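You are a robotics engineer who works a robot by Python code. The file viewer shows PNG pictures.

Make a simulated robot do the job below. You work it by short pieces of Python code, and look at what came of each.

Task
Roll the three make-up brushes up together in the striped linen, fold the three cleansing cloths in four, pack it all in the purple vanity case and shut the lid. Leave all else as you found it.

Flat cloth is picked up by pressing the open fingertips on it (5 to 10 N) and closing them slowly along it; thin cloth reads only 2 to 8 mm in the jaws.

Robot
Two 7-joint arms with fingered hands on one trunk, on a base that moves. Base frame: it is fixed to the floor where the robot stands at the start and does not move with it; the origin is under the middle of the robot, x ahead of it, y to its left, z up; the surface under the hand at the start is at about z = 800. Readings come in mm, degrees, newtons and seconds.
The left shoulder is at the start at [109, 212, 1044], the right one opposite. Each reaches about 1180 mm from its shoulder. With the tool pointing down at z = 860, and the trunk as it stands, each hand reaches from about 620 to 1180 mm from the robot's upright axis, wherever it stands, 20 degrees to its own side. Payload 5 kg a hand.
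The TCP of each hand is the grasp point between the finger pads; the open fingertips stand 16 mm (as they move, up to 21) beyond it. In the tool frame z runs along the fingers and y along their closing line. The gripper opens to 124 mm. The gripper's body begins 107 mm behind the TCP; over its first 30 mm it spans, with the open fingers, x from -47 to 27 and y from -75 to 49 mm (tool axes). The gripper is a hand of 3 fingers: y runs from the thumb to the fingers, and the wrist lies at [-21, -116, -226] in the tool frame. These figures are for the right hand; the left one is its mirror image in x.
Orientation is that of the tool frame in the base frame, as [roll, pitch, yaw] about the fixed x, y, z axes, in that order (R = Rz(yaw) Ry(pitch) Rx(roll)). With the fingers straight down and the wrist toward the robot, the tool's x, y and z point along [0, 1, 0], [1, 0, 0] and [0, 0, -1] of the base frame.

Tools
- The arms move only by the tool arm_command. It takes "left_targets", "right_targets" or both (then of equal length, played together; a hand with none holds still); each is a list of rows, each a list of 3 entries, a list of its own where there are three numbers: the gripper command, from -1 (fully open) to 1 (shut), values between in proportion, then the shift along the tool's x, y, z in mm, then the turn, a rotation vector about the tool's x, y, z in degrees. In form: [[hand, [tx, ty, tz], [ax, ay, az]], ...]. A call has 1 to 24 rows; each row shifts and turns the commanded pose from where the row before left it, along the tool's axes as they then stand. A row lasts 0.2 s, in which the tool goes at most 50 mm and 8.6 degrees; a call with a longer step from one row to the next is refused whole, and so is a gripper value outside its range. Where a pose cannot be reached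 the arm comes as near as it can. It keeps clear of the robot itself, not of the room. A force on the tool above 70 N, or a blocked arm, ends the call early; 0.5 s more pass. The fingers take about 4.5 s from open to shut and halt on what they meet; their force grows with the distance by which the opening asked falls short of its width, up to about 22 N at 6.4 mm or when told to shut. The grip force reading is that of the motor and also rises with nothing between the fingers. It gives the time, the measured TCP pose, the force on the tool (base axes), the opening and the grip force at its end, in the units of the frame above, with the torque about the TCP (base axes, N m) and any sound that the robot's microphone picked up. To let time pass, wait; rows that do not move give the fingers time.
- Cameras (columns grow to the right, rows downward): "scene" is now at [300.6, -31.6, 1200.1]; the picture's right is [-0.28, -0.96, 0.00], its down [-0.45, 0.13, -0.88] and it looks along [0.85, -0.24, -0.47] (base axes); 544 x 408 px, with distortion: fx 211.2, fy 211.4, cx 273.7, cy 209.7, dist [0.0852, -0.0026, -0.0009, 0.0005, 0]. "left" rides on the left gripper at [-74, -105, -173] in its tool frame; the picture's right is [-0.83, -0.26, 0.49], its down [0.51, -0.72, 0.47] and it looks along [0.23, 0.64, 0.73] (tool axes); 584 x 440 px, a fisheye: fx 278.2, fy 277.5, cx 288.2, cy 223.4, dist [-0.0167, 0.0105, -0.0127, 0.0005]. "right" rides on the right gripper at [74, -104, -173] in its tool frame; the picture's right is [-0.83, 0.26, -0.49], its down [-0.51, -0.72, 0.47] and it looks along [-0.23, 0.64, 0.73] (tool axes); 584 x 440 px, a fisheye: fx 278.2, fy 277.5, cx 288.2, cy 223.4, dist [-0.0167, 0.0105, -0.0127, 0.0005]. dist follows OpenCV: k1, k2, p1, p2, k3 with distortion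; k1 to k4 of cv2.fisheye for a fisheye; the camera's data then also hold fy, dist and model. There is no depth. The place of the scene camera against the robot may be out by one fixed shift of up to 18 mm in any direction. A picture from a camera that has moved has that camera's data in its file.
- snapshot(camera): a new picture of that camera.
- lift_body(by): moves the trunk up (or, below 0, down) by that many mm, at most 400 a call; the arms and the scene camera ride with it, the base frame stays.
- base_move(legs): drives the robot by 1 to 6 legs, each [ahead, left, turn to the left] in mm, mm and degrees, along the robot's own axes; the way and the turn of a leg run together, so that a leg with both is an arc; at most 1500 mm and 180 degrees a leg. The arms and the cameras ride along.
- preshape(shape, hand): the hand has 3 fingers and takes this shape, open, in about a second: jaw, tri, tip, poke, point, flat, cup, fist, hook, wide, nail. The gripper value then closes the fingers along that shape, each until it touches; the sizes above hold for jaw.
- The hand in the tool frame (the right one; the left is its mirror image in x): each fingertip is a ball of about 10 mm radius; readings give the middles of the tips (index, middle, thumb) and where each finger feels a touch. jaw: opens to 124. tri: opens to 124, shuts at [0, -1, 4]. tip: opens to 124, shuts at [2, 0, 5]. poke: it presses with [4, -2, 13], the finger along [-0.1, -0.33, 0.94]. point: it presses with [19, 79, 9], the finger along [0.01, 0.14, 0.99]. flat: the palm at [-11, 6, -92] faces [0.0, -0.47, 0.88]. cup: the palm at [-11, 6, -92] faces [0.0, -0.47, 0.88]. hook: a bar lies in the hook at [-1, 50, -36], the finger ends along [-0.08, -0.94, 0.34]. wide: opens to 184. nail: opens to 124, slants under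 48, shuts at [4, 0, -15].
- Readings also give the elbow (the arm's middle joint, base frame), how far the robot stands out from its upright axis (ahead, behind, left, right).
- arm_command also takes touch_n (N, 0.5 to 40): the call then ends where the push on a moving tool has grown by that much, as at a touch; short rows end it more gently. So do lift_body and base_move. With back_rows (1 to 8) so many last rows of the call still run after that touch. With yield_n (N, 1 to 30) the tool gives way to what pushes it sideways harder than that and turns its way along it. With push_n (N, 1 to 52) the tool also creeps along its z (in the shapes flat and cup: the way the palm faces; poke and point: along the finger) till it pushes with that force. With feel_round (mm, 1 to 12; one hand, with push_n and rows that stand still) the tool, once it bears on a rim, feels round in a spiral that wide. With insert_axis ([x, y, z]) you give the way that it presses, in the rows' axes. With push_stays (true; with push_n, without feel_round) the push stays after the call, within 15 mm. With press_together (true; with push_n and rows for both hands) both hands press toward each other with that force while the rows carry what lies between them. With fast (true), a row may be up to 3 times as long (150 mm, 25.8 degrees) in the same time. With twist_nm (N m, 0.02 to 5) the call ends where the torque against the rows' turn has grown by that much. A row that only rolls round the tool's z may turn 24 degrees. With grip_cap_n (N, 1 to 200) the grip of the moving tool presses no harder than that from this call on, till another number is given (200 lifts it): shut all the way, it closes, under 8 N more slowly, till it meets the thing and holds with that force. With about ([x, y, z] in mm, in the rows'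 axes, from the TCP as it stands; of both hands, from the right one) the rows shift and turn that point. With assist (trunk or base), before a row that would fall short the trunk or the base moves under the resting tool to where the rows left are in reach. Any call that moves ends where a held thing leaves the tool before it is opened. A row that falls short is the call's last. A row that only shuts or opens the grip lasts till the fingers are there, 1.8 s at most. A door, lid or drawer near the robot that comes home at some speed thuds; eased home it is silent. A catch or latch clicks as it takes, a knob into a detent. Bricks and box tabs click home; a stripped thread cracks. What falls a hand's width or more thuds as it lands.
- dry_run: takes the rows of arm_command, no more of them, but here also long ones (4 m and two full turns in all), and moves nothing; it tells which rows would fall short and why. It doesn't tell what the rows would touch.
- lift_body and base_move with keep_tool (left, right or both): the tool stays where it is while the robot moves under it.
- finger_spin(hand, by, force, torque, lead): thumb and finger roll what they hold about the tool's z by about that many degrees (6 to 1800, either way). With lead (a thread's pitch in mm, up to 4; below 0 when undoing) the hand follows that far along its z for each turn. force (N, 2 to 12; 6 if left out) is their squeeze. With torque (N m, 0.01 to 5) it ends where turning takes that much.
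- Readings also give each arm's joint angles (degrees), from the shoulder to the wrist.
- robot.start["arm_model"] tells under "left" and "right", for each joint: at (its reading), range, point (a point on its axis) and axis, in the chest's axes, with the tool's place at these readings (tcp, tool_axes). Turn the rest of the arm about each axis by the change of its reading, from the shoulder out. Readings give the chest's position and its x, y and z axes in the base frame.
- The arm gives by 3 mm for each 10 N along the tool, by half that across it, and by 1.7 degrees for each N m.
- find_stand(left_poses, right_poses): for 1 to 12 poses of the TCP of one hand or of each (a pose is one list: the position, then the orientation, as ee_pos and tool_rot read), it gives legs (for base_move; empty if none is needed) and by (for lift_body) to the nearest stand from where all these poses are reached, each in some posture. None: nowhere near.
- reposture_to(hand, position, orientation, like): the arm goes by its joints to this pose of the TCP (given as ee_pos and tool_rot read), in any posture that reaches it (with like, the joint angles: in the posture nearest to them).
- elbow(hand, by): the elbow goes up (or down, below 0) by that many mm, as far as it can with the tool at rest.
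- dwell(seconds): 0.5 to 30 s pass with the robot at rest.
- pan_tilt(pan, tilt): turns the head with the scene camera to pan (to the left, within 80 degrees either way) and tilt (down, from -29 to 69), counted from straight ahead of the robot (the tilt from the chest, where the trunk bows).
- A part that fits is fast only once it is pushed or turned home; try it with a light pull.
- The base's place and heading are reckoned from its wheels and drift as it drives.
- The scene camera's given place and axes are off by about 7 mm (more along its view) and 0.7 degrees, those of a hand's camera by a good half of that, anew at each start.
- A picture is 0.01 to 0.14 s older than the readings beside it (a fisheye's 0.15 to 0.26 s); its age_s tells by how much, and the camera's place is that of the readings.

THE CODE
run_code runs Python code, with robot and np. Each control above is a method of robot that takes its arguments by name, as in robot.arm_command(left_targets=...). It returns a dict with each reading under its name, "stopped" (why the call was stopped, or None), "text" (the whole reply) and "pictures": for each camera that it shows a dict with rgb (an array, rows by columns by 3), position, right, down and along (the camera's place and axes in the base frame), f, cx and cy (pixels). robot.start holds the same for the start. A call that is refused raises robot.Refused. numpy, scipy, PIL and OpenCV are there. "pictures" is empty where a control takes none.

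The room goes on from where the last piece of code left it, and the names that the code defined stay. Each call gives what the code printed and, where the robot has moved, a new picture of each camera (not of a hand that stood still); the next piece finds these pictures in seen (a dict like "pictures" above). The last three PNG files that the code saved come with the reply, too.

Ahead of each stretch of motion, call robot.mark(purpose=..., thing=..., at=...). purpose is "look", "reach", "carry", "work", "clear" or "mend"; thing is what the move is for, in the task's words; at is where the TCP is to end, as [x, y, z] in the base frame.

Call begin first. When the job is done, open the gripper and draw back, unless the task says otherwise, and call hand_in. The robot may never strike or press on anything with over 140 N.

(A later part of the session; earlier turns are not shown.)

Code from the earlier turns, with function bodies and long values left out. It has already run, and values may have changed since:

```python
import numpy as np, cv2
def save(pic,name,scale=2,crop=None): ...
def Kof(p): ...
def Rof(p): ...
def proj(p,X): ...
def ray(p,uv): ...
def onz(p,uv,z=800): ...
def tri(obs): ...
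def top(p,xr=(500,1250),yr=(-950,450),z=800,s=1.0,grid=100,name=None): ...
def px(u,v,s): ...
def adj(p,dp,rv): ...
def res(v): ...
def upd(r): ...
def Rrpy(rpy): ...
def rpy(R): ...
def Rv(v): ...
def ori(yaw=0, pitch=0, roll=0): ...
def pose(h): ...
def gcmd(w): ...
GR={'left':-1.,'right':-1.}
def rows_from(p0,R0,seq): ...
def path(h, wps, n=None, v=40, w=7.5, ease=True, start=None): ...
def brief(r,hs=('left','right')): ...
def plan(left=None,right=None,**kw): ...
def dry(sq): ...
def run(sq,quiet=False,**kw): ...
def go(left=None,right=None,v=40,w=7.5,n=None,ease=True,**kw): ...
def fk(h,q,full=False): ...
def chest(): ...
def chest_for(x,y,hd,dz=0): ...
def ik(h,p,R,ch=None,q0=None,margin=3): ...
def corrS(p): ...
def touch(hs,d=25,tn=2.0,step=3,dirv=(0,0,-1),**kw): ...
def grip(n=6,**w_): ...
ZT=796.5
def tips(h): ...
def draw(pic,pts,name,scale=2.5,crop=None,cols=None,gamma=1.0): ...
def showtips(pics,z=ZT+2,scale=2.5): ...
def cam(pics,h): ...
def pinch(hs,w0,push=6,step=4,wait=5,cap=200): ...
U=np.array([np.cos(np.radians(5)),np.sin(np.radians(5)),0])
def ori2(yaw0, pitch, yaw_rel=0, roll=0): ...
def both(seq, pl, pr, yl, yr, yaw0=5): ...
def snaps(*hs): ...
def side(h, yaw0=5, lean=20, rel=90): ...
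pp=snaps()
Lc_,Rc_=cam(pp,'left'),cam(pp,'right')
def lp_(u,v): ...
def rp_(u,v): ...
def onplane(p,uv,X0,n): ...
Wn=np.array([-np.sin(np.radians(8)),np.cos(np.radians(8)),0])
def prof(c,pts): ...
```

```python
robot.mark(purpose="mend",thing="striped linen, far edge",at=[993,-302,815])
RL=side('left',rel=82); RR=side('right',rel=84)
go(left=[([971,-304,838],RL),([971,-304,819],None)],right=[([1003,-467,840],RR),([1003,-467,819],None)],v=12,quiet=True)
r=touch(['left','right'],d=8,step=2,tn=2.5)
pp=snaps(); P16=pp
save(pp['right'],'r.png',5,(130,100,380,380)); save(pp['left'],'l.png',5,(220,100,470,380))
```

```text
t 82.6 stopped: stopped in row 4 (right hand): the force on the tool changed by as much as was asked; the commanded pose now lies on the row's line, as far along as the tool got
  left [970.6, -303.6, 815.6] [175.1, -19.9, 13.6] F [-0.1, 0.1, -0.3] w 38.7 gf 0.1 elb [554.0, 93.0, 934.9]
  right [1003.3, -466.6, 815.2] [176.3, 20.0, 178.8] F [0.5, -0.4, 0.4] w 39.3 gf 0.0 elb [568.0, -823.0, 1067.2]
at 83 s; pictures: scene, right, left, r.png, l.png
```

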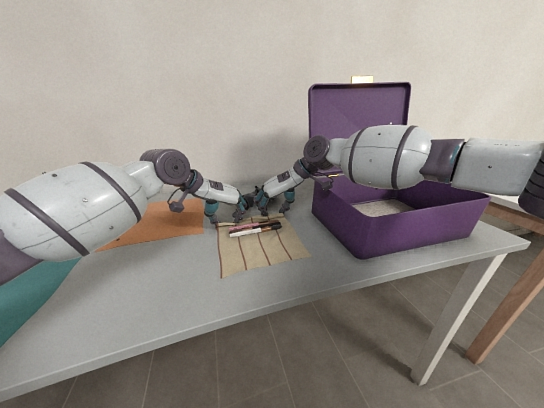

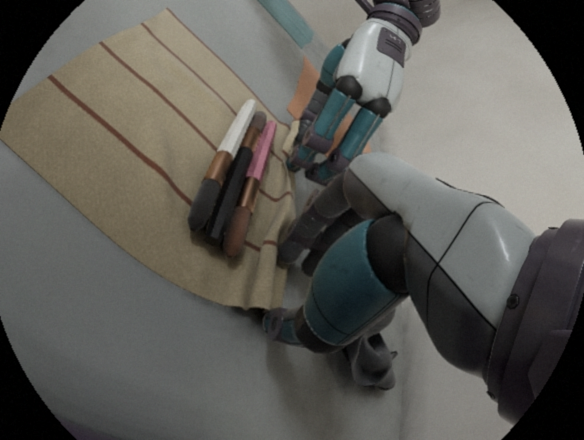

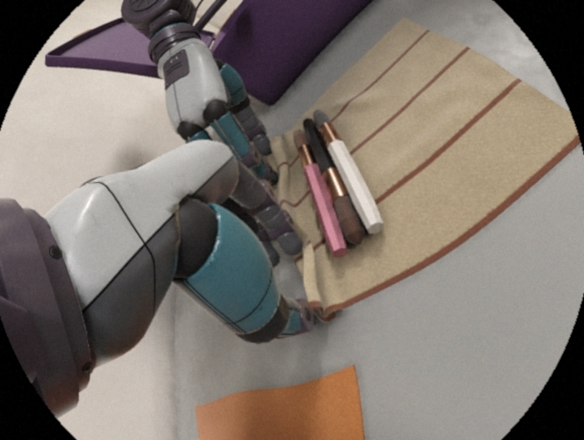

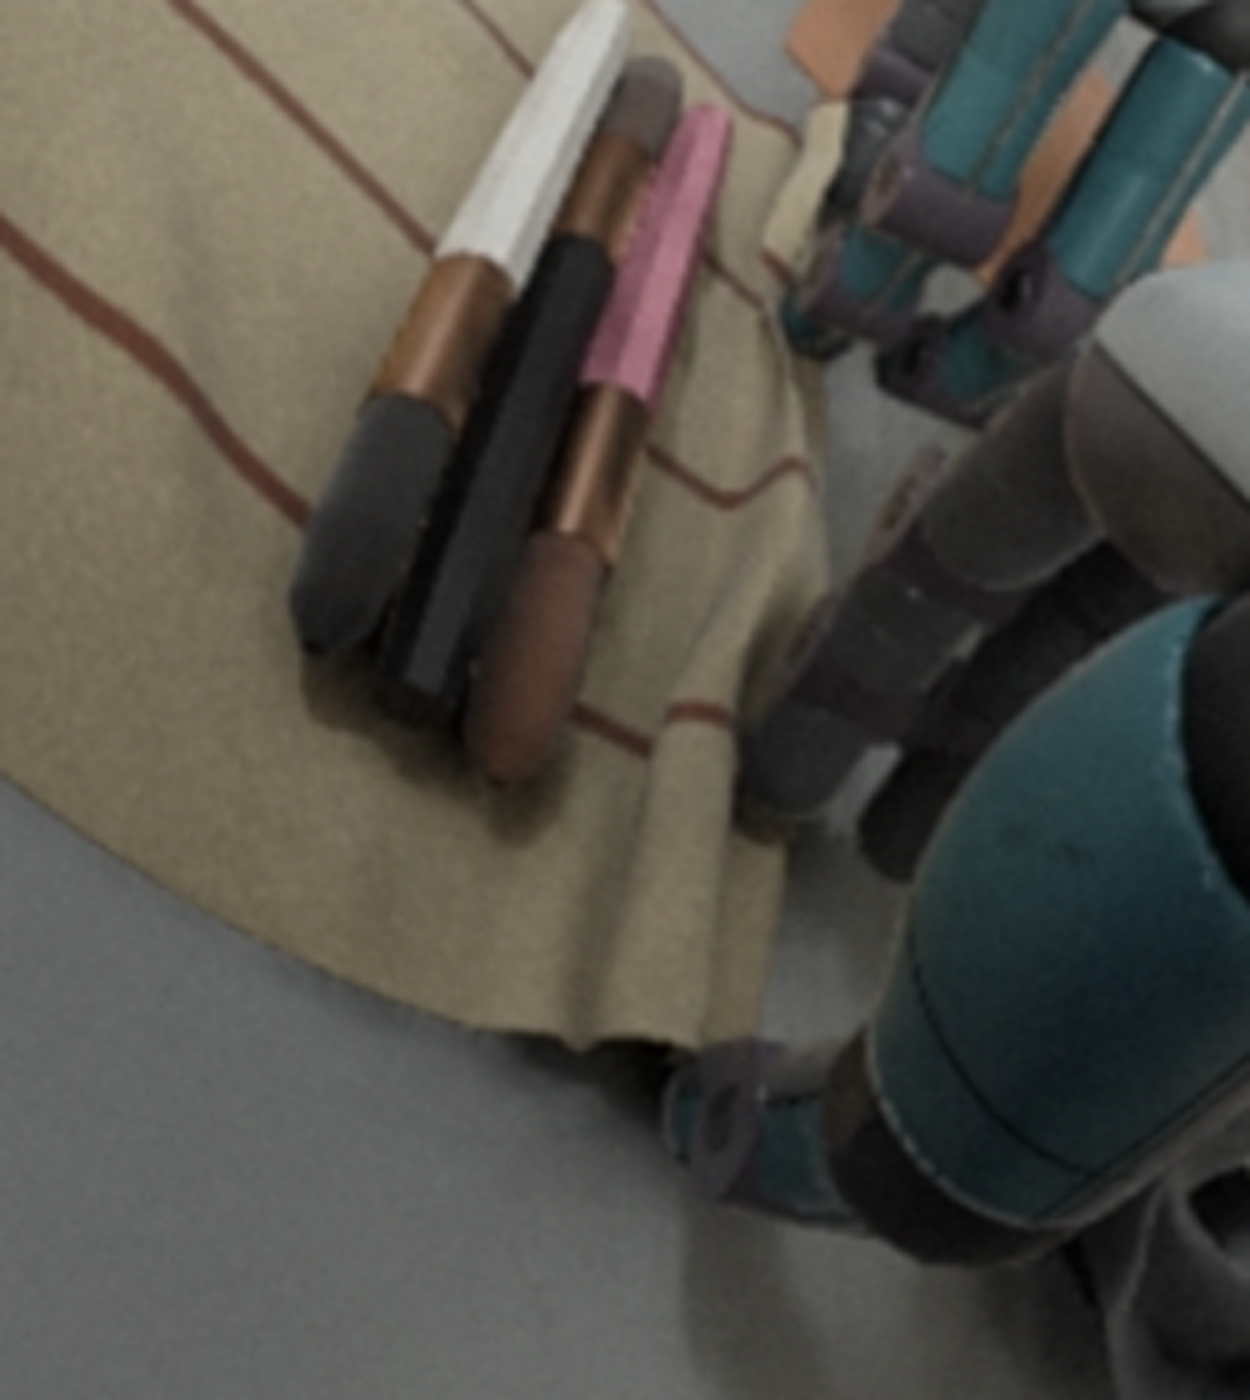

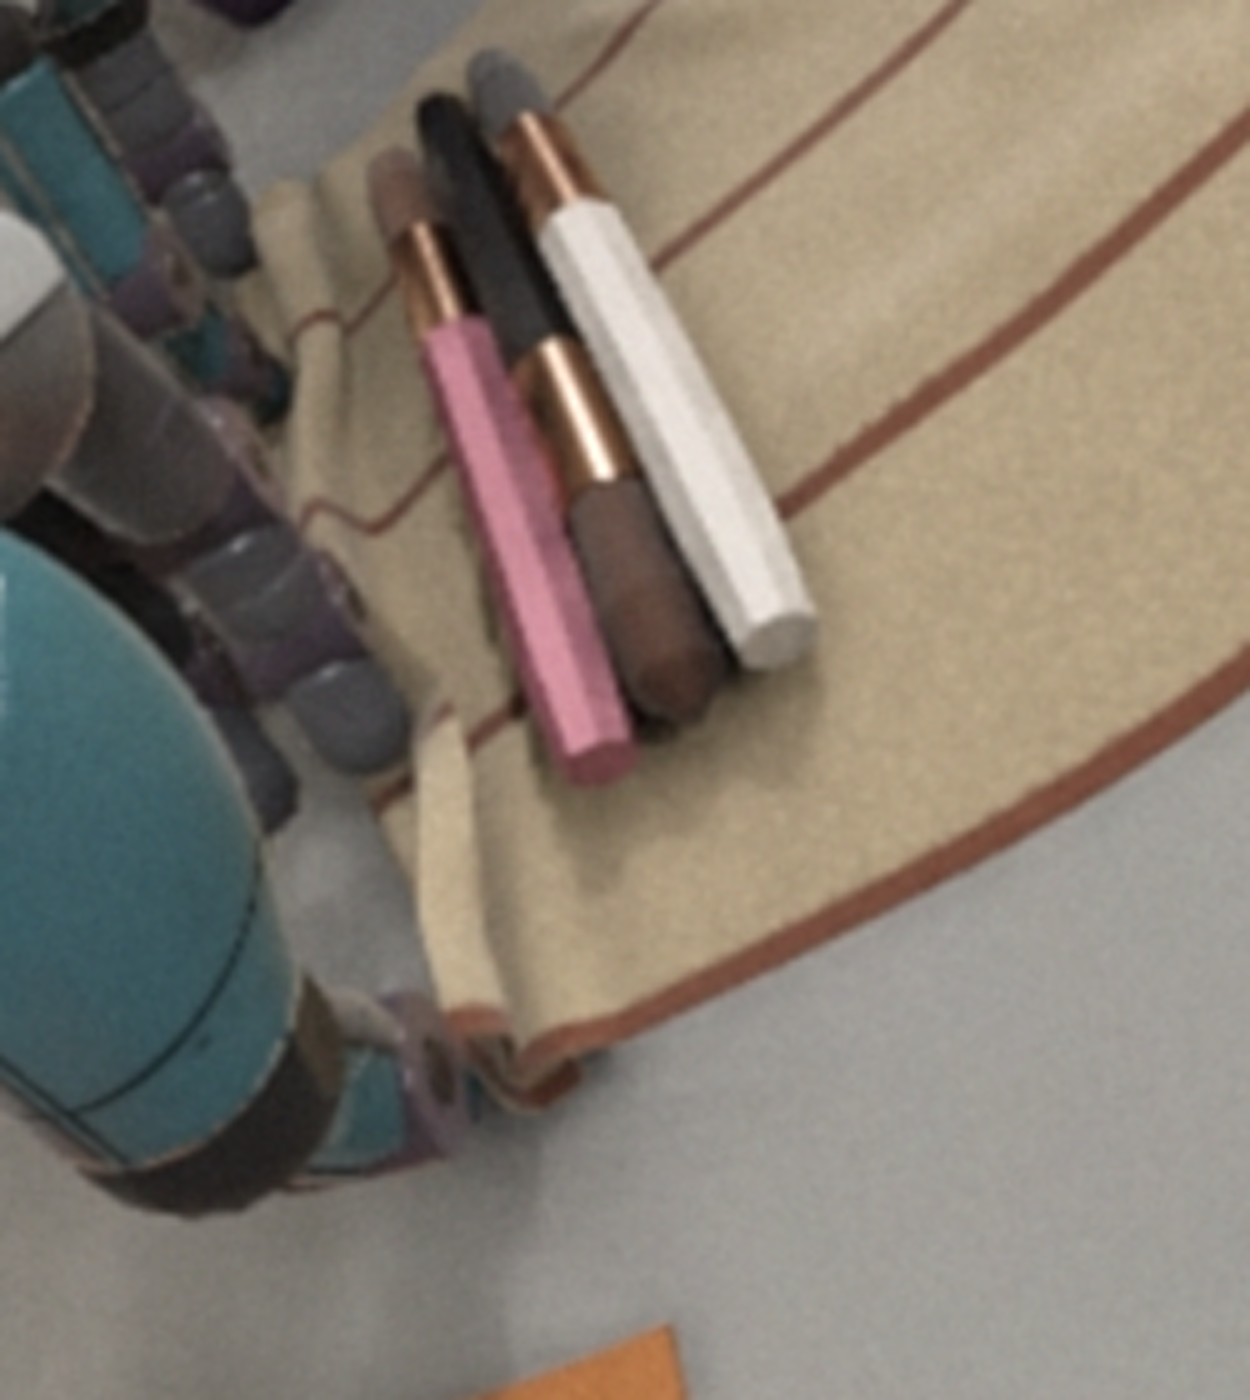

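```python
def slide(hs,d,n,push,pre=3,**kw):
    sq={}
    for h in hs:
        p,R=pose(h); dd=np.array(d[h] if isinstance(d,dict) else d,float)
        sq[h]=[(p,R,GR[h])]*pre+[(p+dd*(i+1)/n,R,GR[h]) for i in range(n)]
    return run(sq,push_n=push,**kw)
r=slide(['left','right'],{'left':32*U,'right':26*U},7,3.0)
pp=snaps(); P17=pp
save(pp['right'],'r.png',5,(130,100,380,380)); save(pp['left'],'l.png',5,(220,100,470,380))
top(cam(pp,'left'),(840,1080),(-560,-240),z=ZT+2,s=3,grid=20,name='l2.png')
```

```text
t 85.0 stopped: None
  left [1002.7, -300.0, 814.7] [175.1, -19.8, 13.6] F [-0.3, -0.4, 1.0] w 39.6 gf 0.0 elb [566.1, 71.0, 938.1]
  right [1029.2, -463.4, 815.4] [176.2, 19.9, 178.8] F [0.2, 0.0, 0.0] w 40.0 gf 0.1 elb [583.1, -801.2, 1063.0]
at 85 s; pictures: scene, right, left, r.png, l.png, l2.png
```

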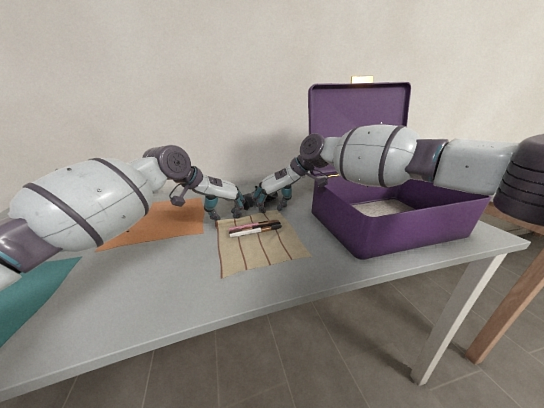

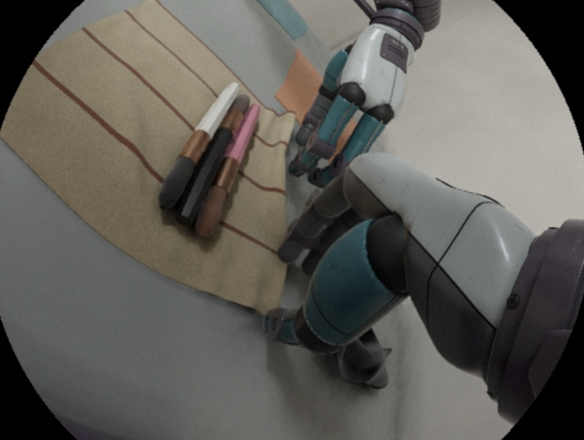

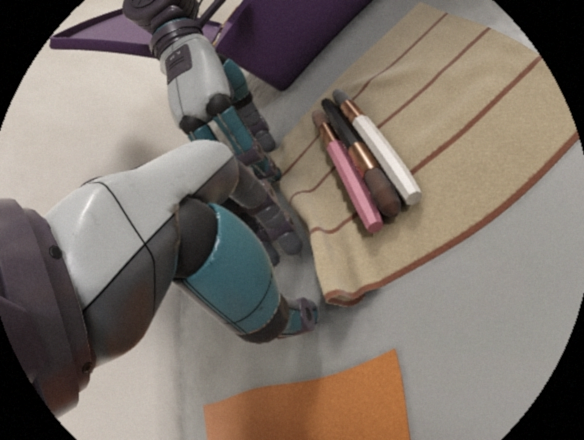

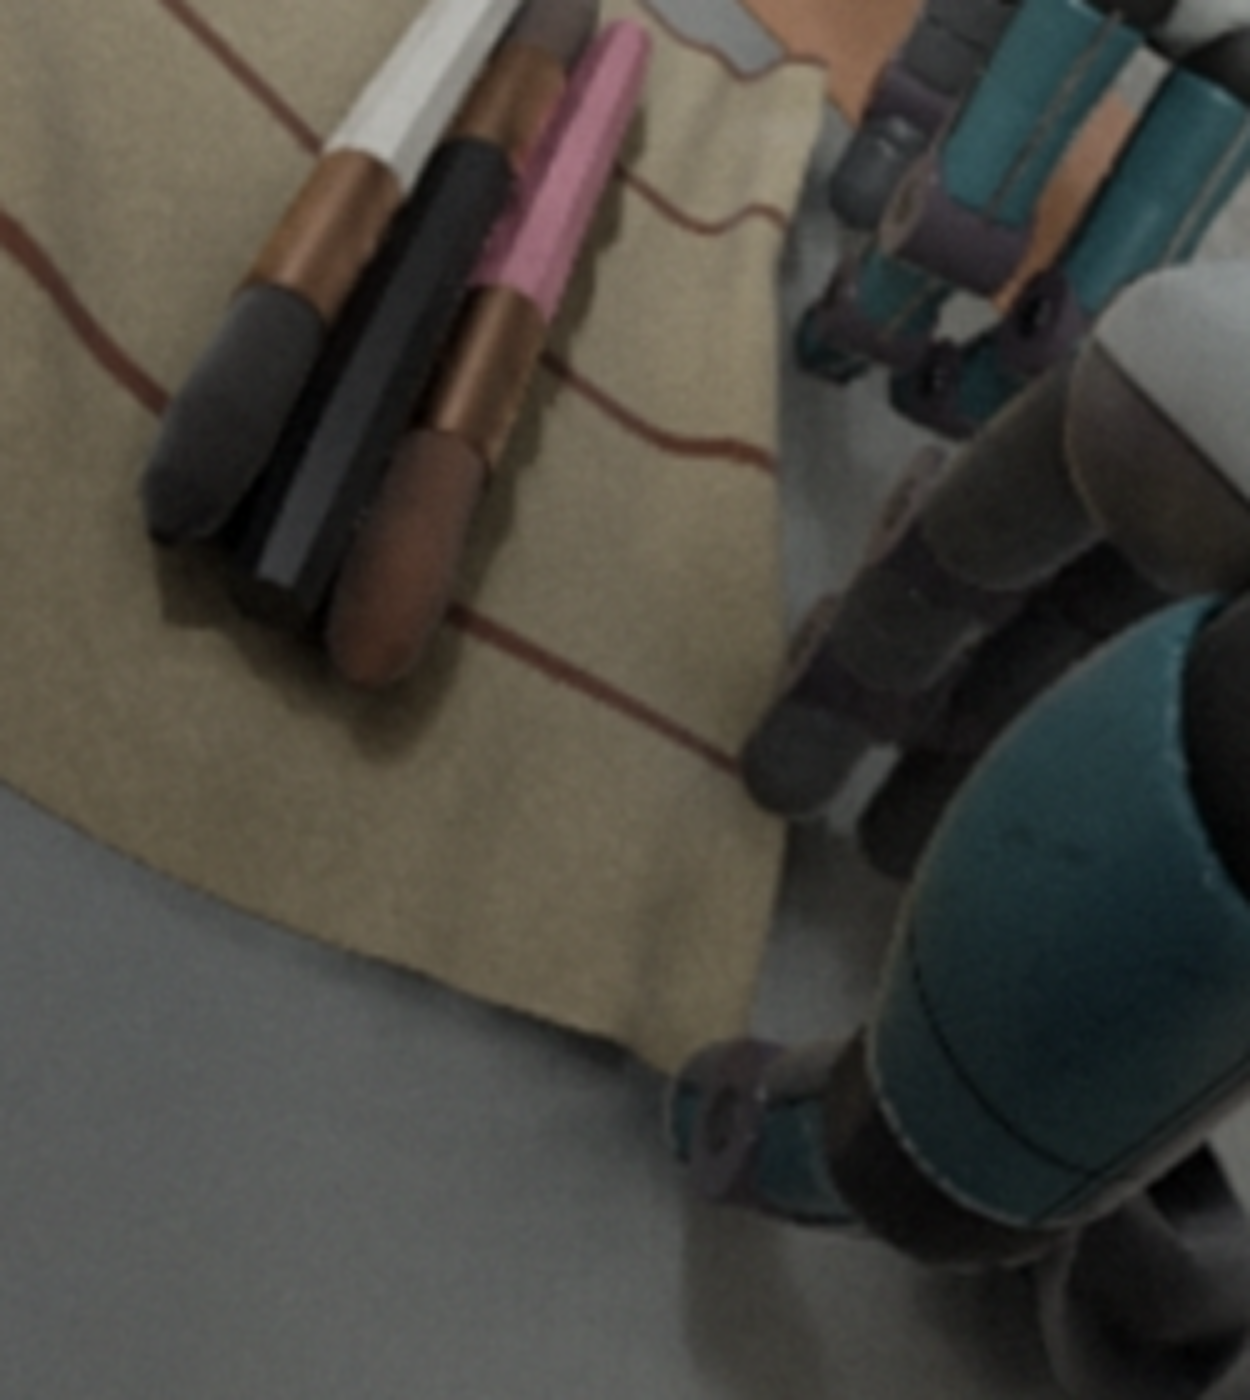

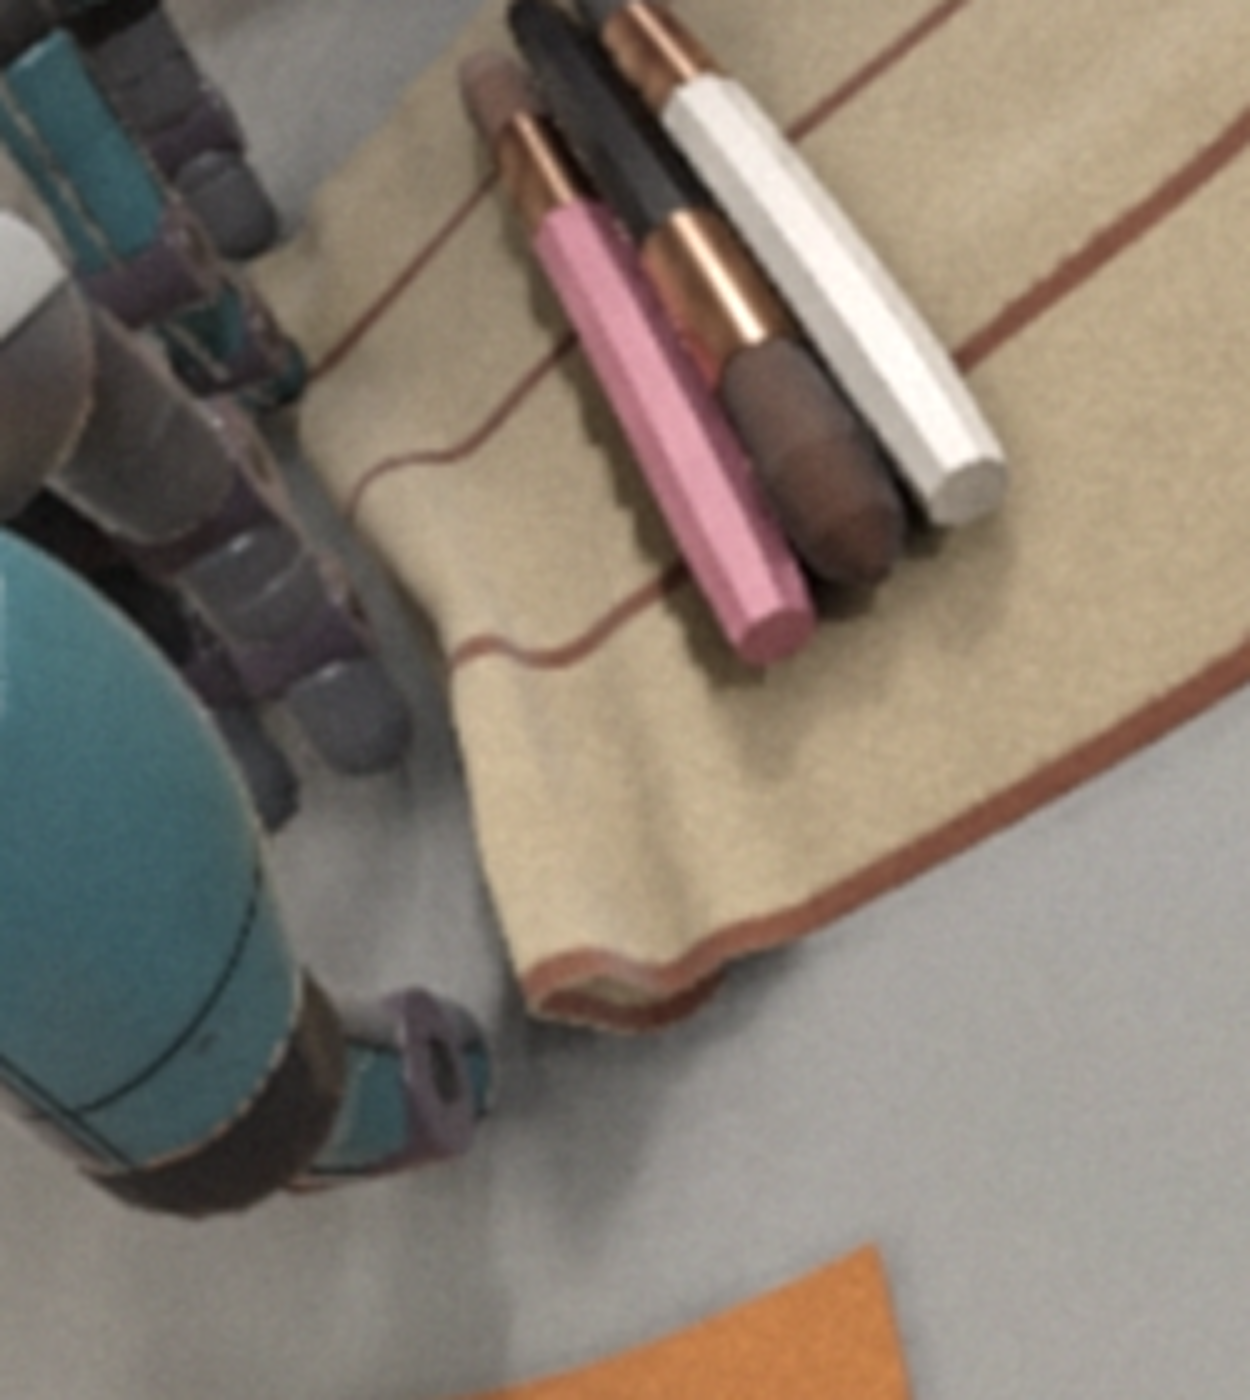

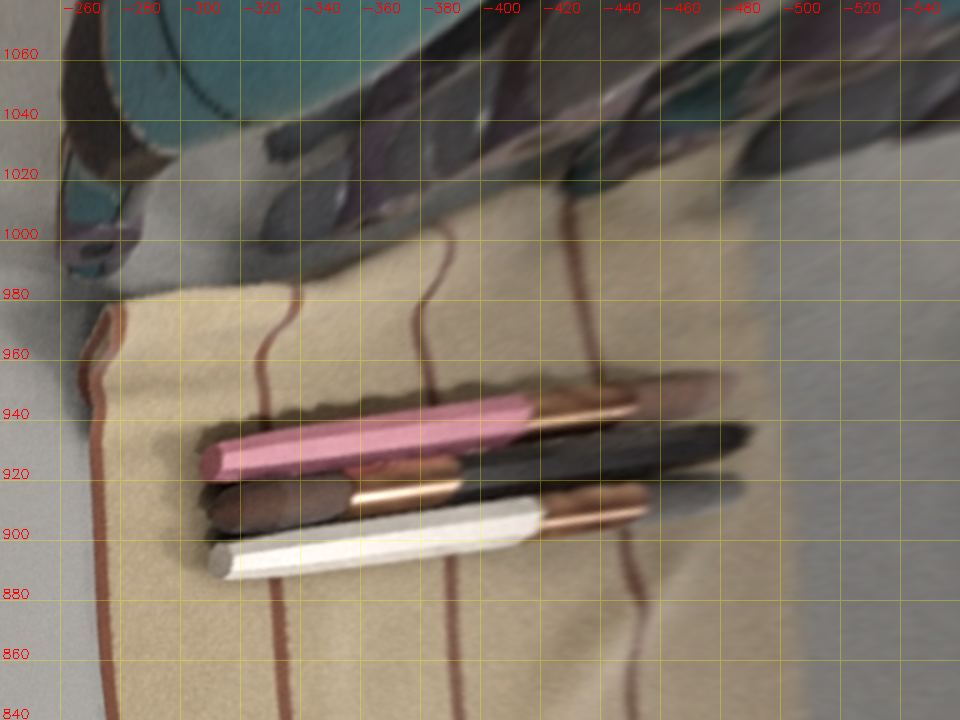

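```python
robot.mark(purpose="reach",thing="striped linen, far edge",at=[1027,-463,813])
p,R=pose('right')
r=pinch(['right'],40,push=6,wait=5)
robot.mark(purpose="work",thing="striped linen, first turn over the brushes",at=[1012,-465,858])
p,R=pose('right'); pL,RL_=pose('left')
r=go(right=[(p+[0,0,15],None),(p-12*U+[0,0,45],None)],left=[(pL+[2,0,15],None),(pL+[2,2,38],None)],v=12)
pp=snaps(); P18=pp
save(pp['right'],'r.png',5,(130,100,380,380)); save(pp['left'],'l.png',5,(220,100,470,380)); save(pp['scene'],'s.png',10,(195,175,315,250))
```

```text
t 90.4 stopped: None
  right [1030.9, -461.7, 813.6] [175.8, 19.9, 178.7] F [-1.7, 2.1, 7.4] w 6.0 gf 21.8 elb [585.1, -799.0, 1061.1]
[[7.9, 9.8, 3.0], [-15.4, 6.7, 2.0], [0.4, -3.5, 0.0]] None
t 91.5 stopped: stopped in row 1 (right hand): the held thing left the tool; the commanded pose is now the measured one
  left [1003.2, -299.7, 817.8] [175.1, -19.9, 13.6] F [-0.2, 0.1, -0.2] w 40.6 gf 0.1 elb [567.1, 70.0, 939.0]
  right [1031.2, -462.3, 815.9] [176.1, 20.1, 178.7] F [1.4, 0.1, 2.5] w 0.0 gf 22.3 elb [583.9, -800.0, 1063.0]
at 92 s; pictures: scene, right, left, r.png, l.png, s.png
```

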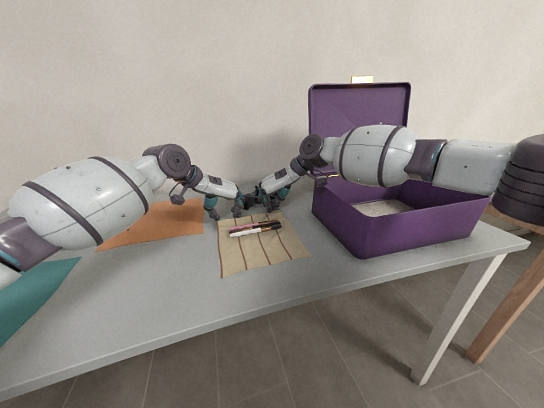

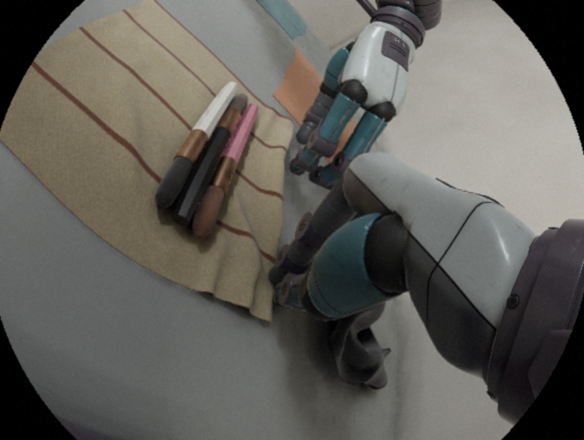

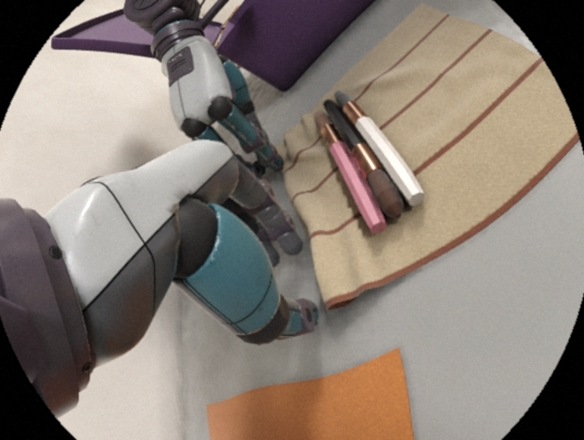

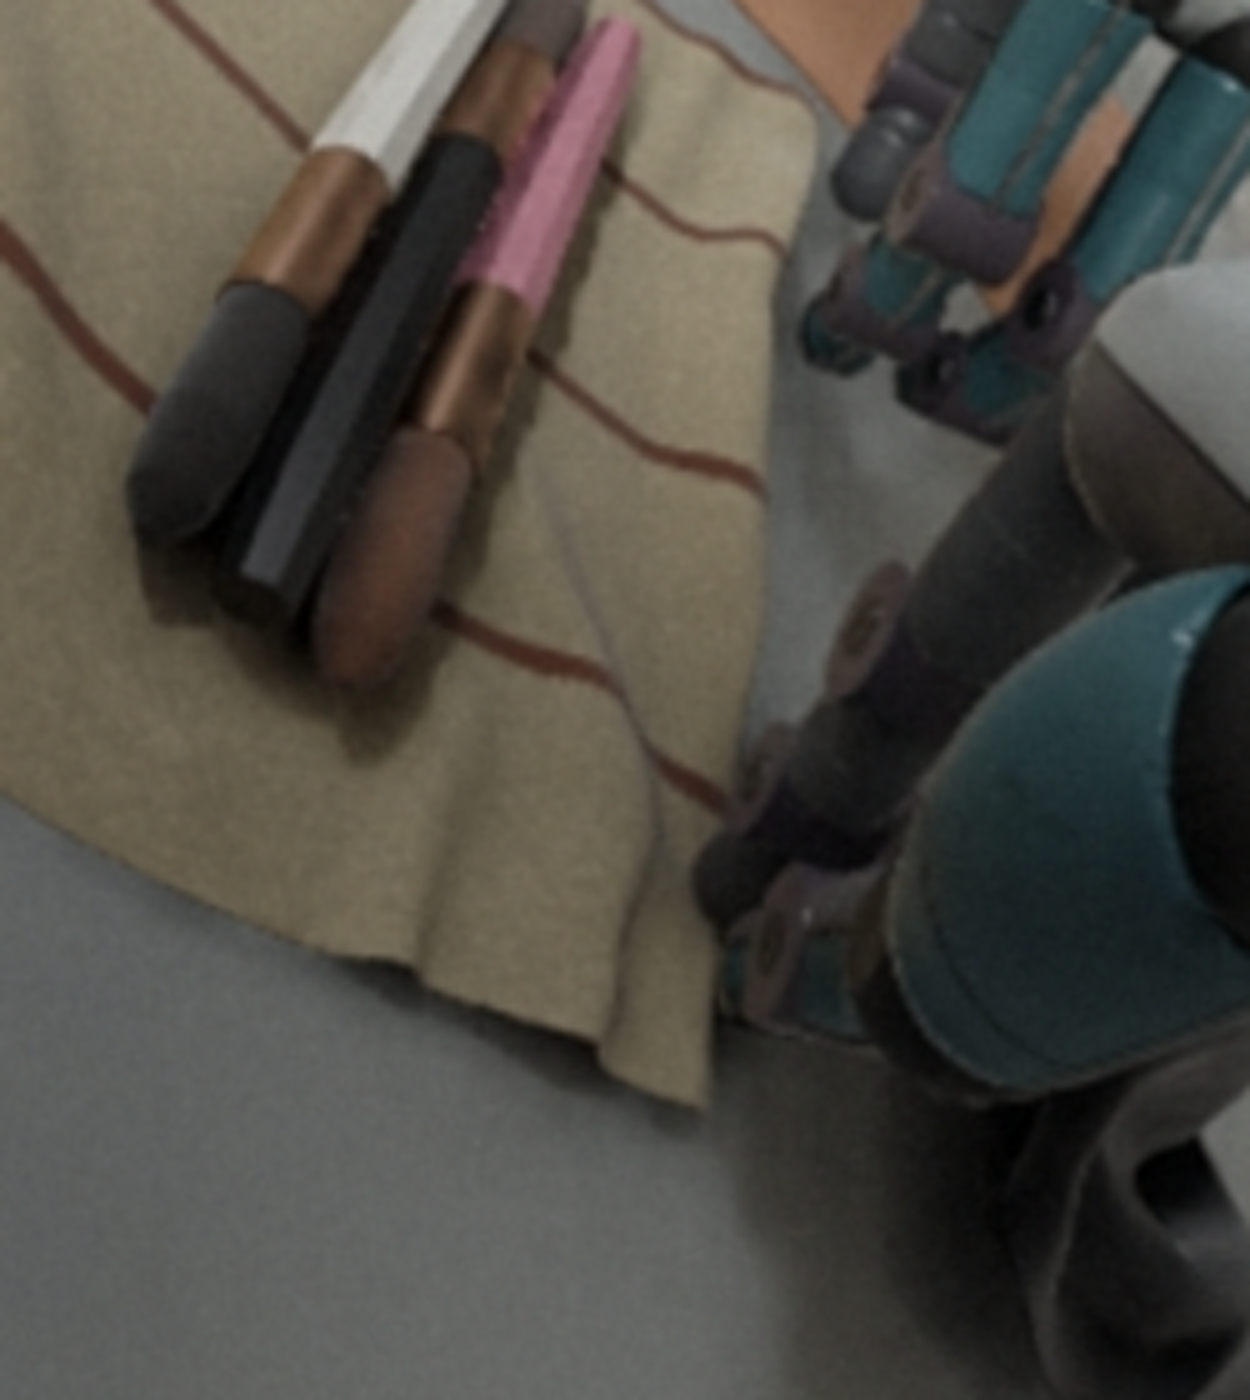

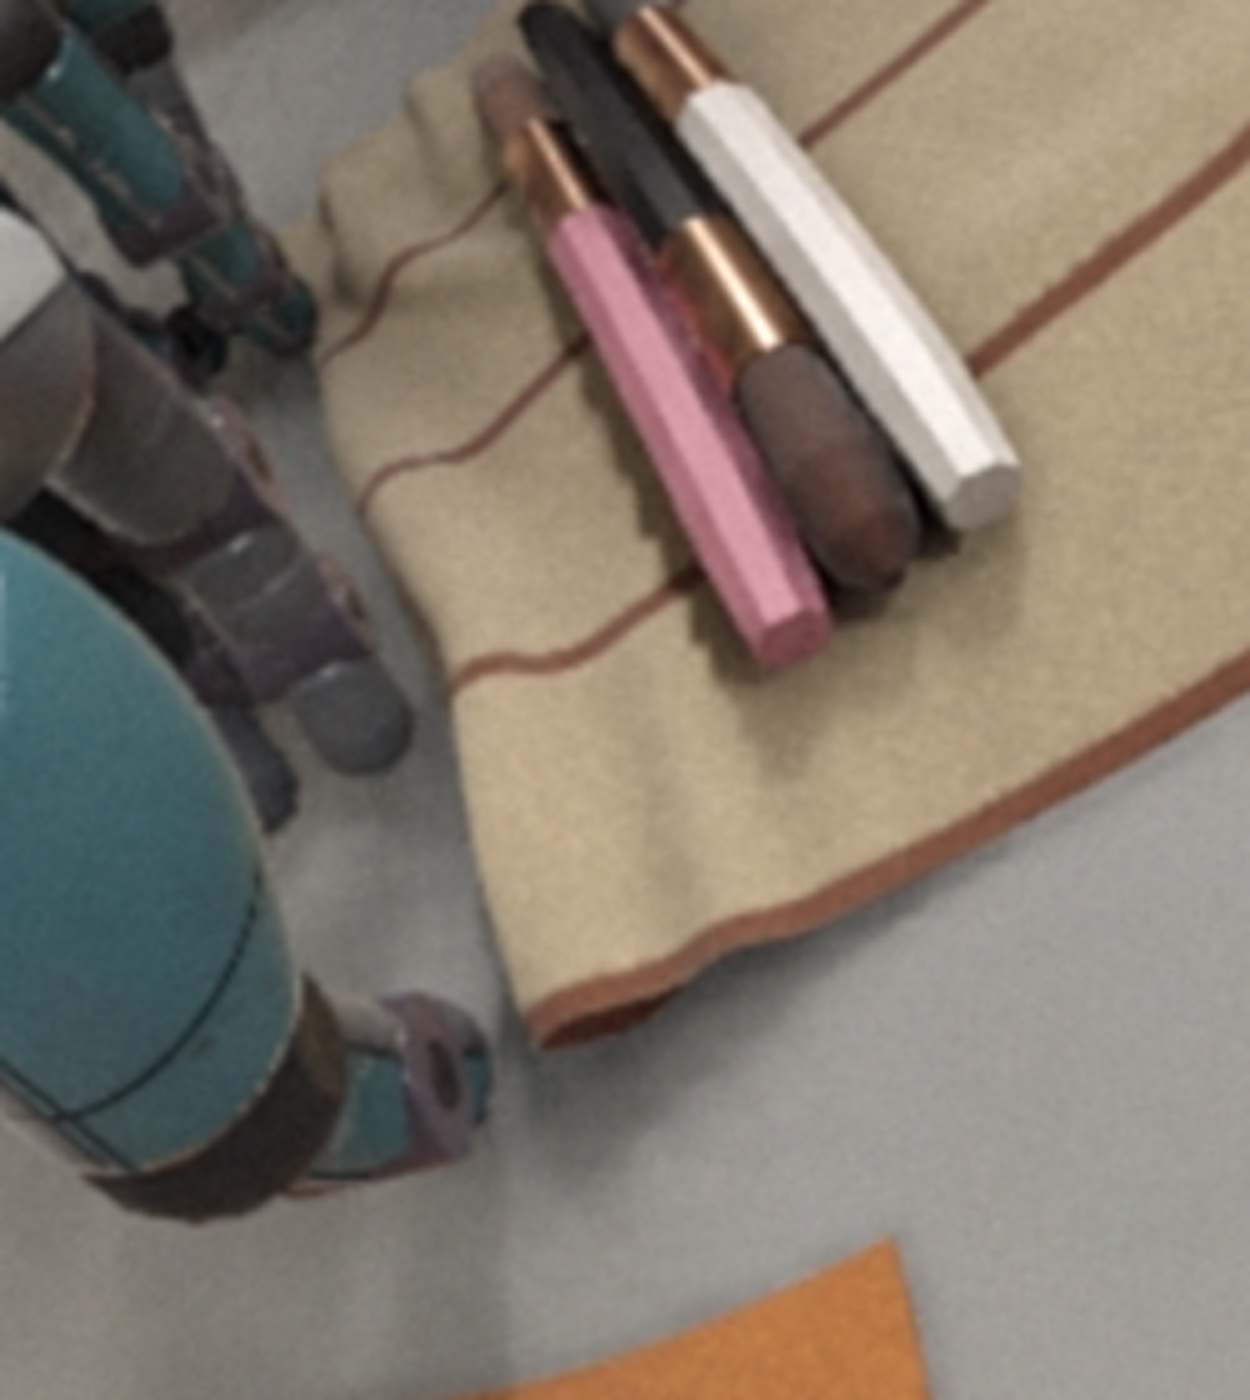

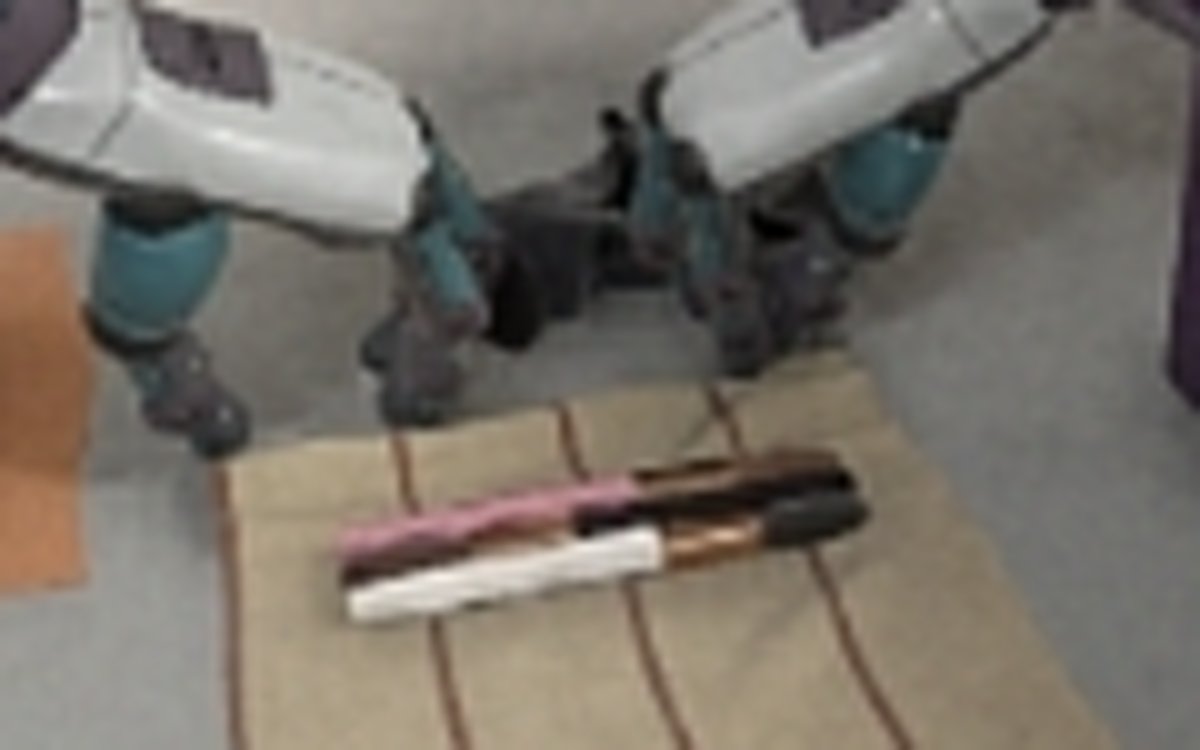

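```python
top(cam(pp,'left'),(860,1060),(-540,-240),z=ZT+4,s=3.5,grid=20,name='l2.png')
top(cam(pp,'right'),(860,1060),(-540,-240),z=ZT+4,s=3.5,grid=20,name='r2.png')
print(tips('left'),tips('right'))
```

```text
[[1002.  -330.2  812.4]
 [1025.5 -324.6  820.2]
 [ 998.1 -269.4  812.6]] [[1025.2 -455.4  807.2]
 [1047.7 -460.6  816.6]
 [1034.  -468.1  812.7]]
at 92 s; pictures: l2.png, r2.png
```

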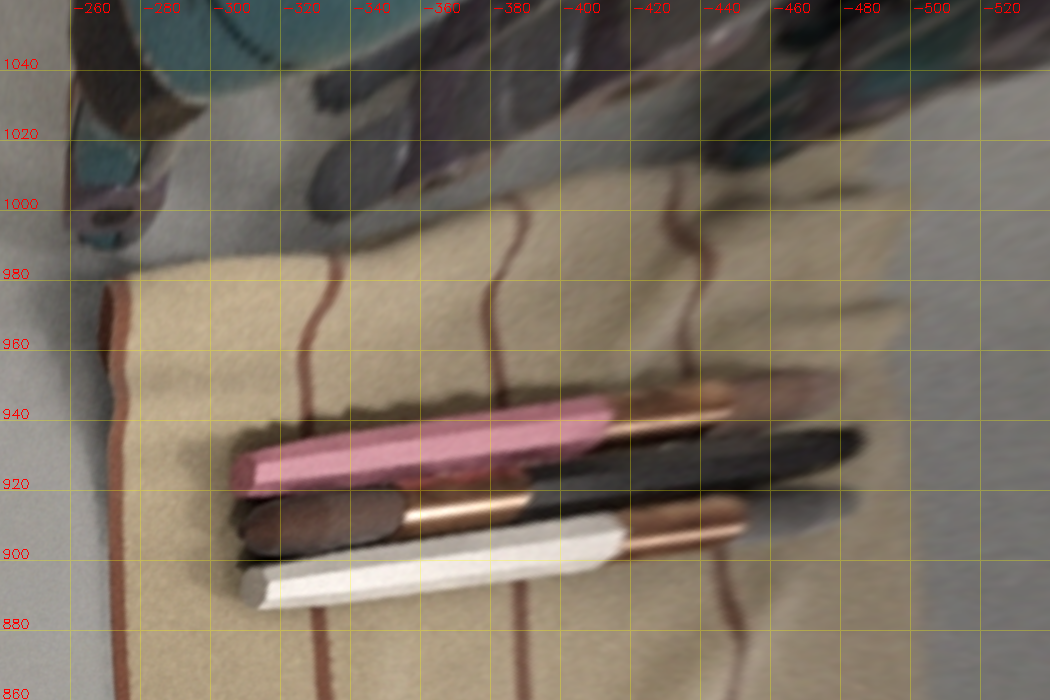

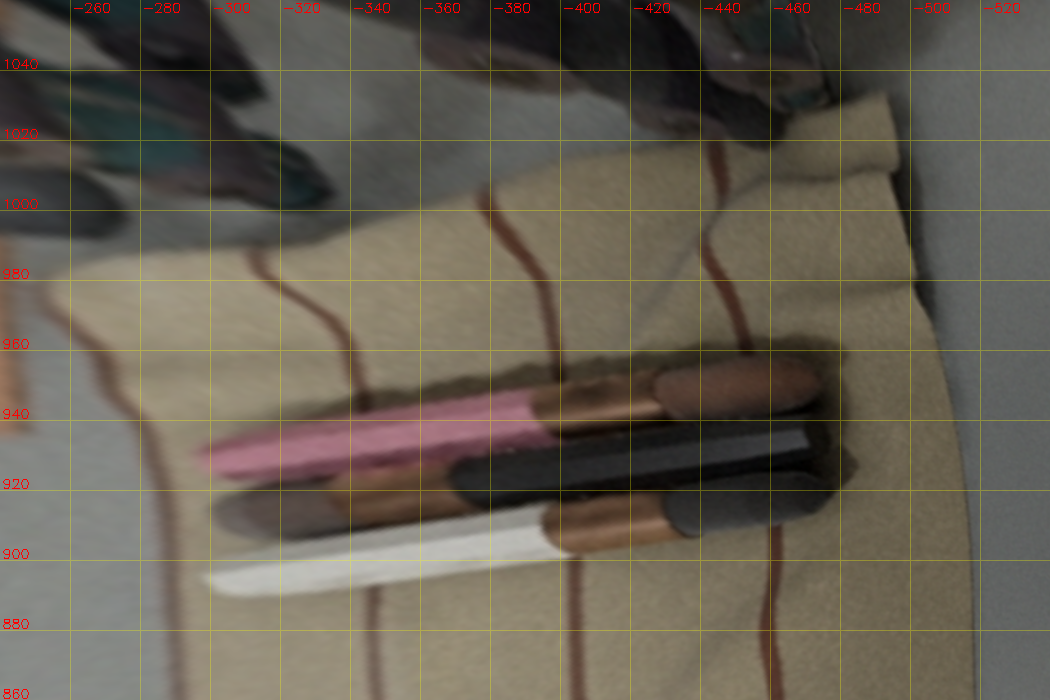

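```python
robot.mark(purpose="reach",thing="striped linen, far edge",at=[966,-302,815])
go(left=[([1000,-300,836],None,gcmd(34)),([968,-302,838],None),([966,-302,820],None)],right=[([1028,-461,830],None,gcmd(34)),([1012,-460,832],None),([1011,-460,820],None)],n=8,quiet=True)
r=touch(['left','right'],d=8,step=2,tn=2.0)
pp=snaps('left','right')
save(pp['right'],'r0.png',4,(130,100,380,380))
r=pinch(['left','right'],34,push=6,wait=5)
pp=snaps(); P19=pp
save(pp['right'],'r.png',5,(130,100,380,380)); save(pp['left'],'l.png',5,(220,100,470,380))
```

```text
t 95.0 stopped: stopped in row 4 (right hand): the force on the tool changed by as much as was asked; the commanded pose now lies on the row's line, as far along as the tool got
  left [966.1, -302.5, 817.4] [175.1, -19.9, 13.6] F [0.2, -0.2, -0.2] w 33.5 gf 0.1 elb [552.1, 95.9, 933.0]
  right [1011.2, -460.6, 815.5] [176.3, 19.9, 178.8] F [0.4, 0.3, 0.2] w 30.9 gf 0.1 elb [573.9, -814.0, 1068.0]
t 99.8 stopped: stopped in row 12 (right hand): the held thing left the tool; the commanded pose is now the measured one
  left [968.9, -303.8, 813.3] [174.6, -20.0, 13.8] F [1.1, -0.4, 3.9] w 7.4 gf 20.3 elb [552.1, 93.9, 928.2]
  right [1013.4, -459.3, 813.8] [175.7, 20.1, 178.7] F [1.1, 0.0, 2.8] w 7.7 gf 21.4 elb [576.0, -813.0, 1065.0]
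[[-9.0, 11.7, 3.8], [15.6, 7.6, 3.0], [-1.6, -5.6, 0.0]] [[-14.4, 11.6, 15.7], None, None]
[[9.5, 10.2, 3.1], [-14.8, 9.2, 1.6], [1.0, -0.8, -0.3]] None
at 100 s; pictures: scene, right, left, r0.png, r.png, l.png
```

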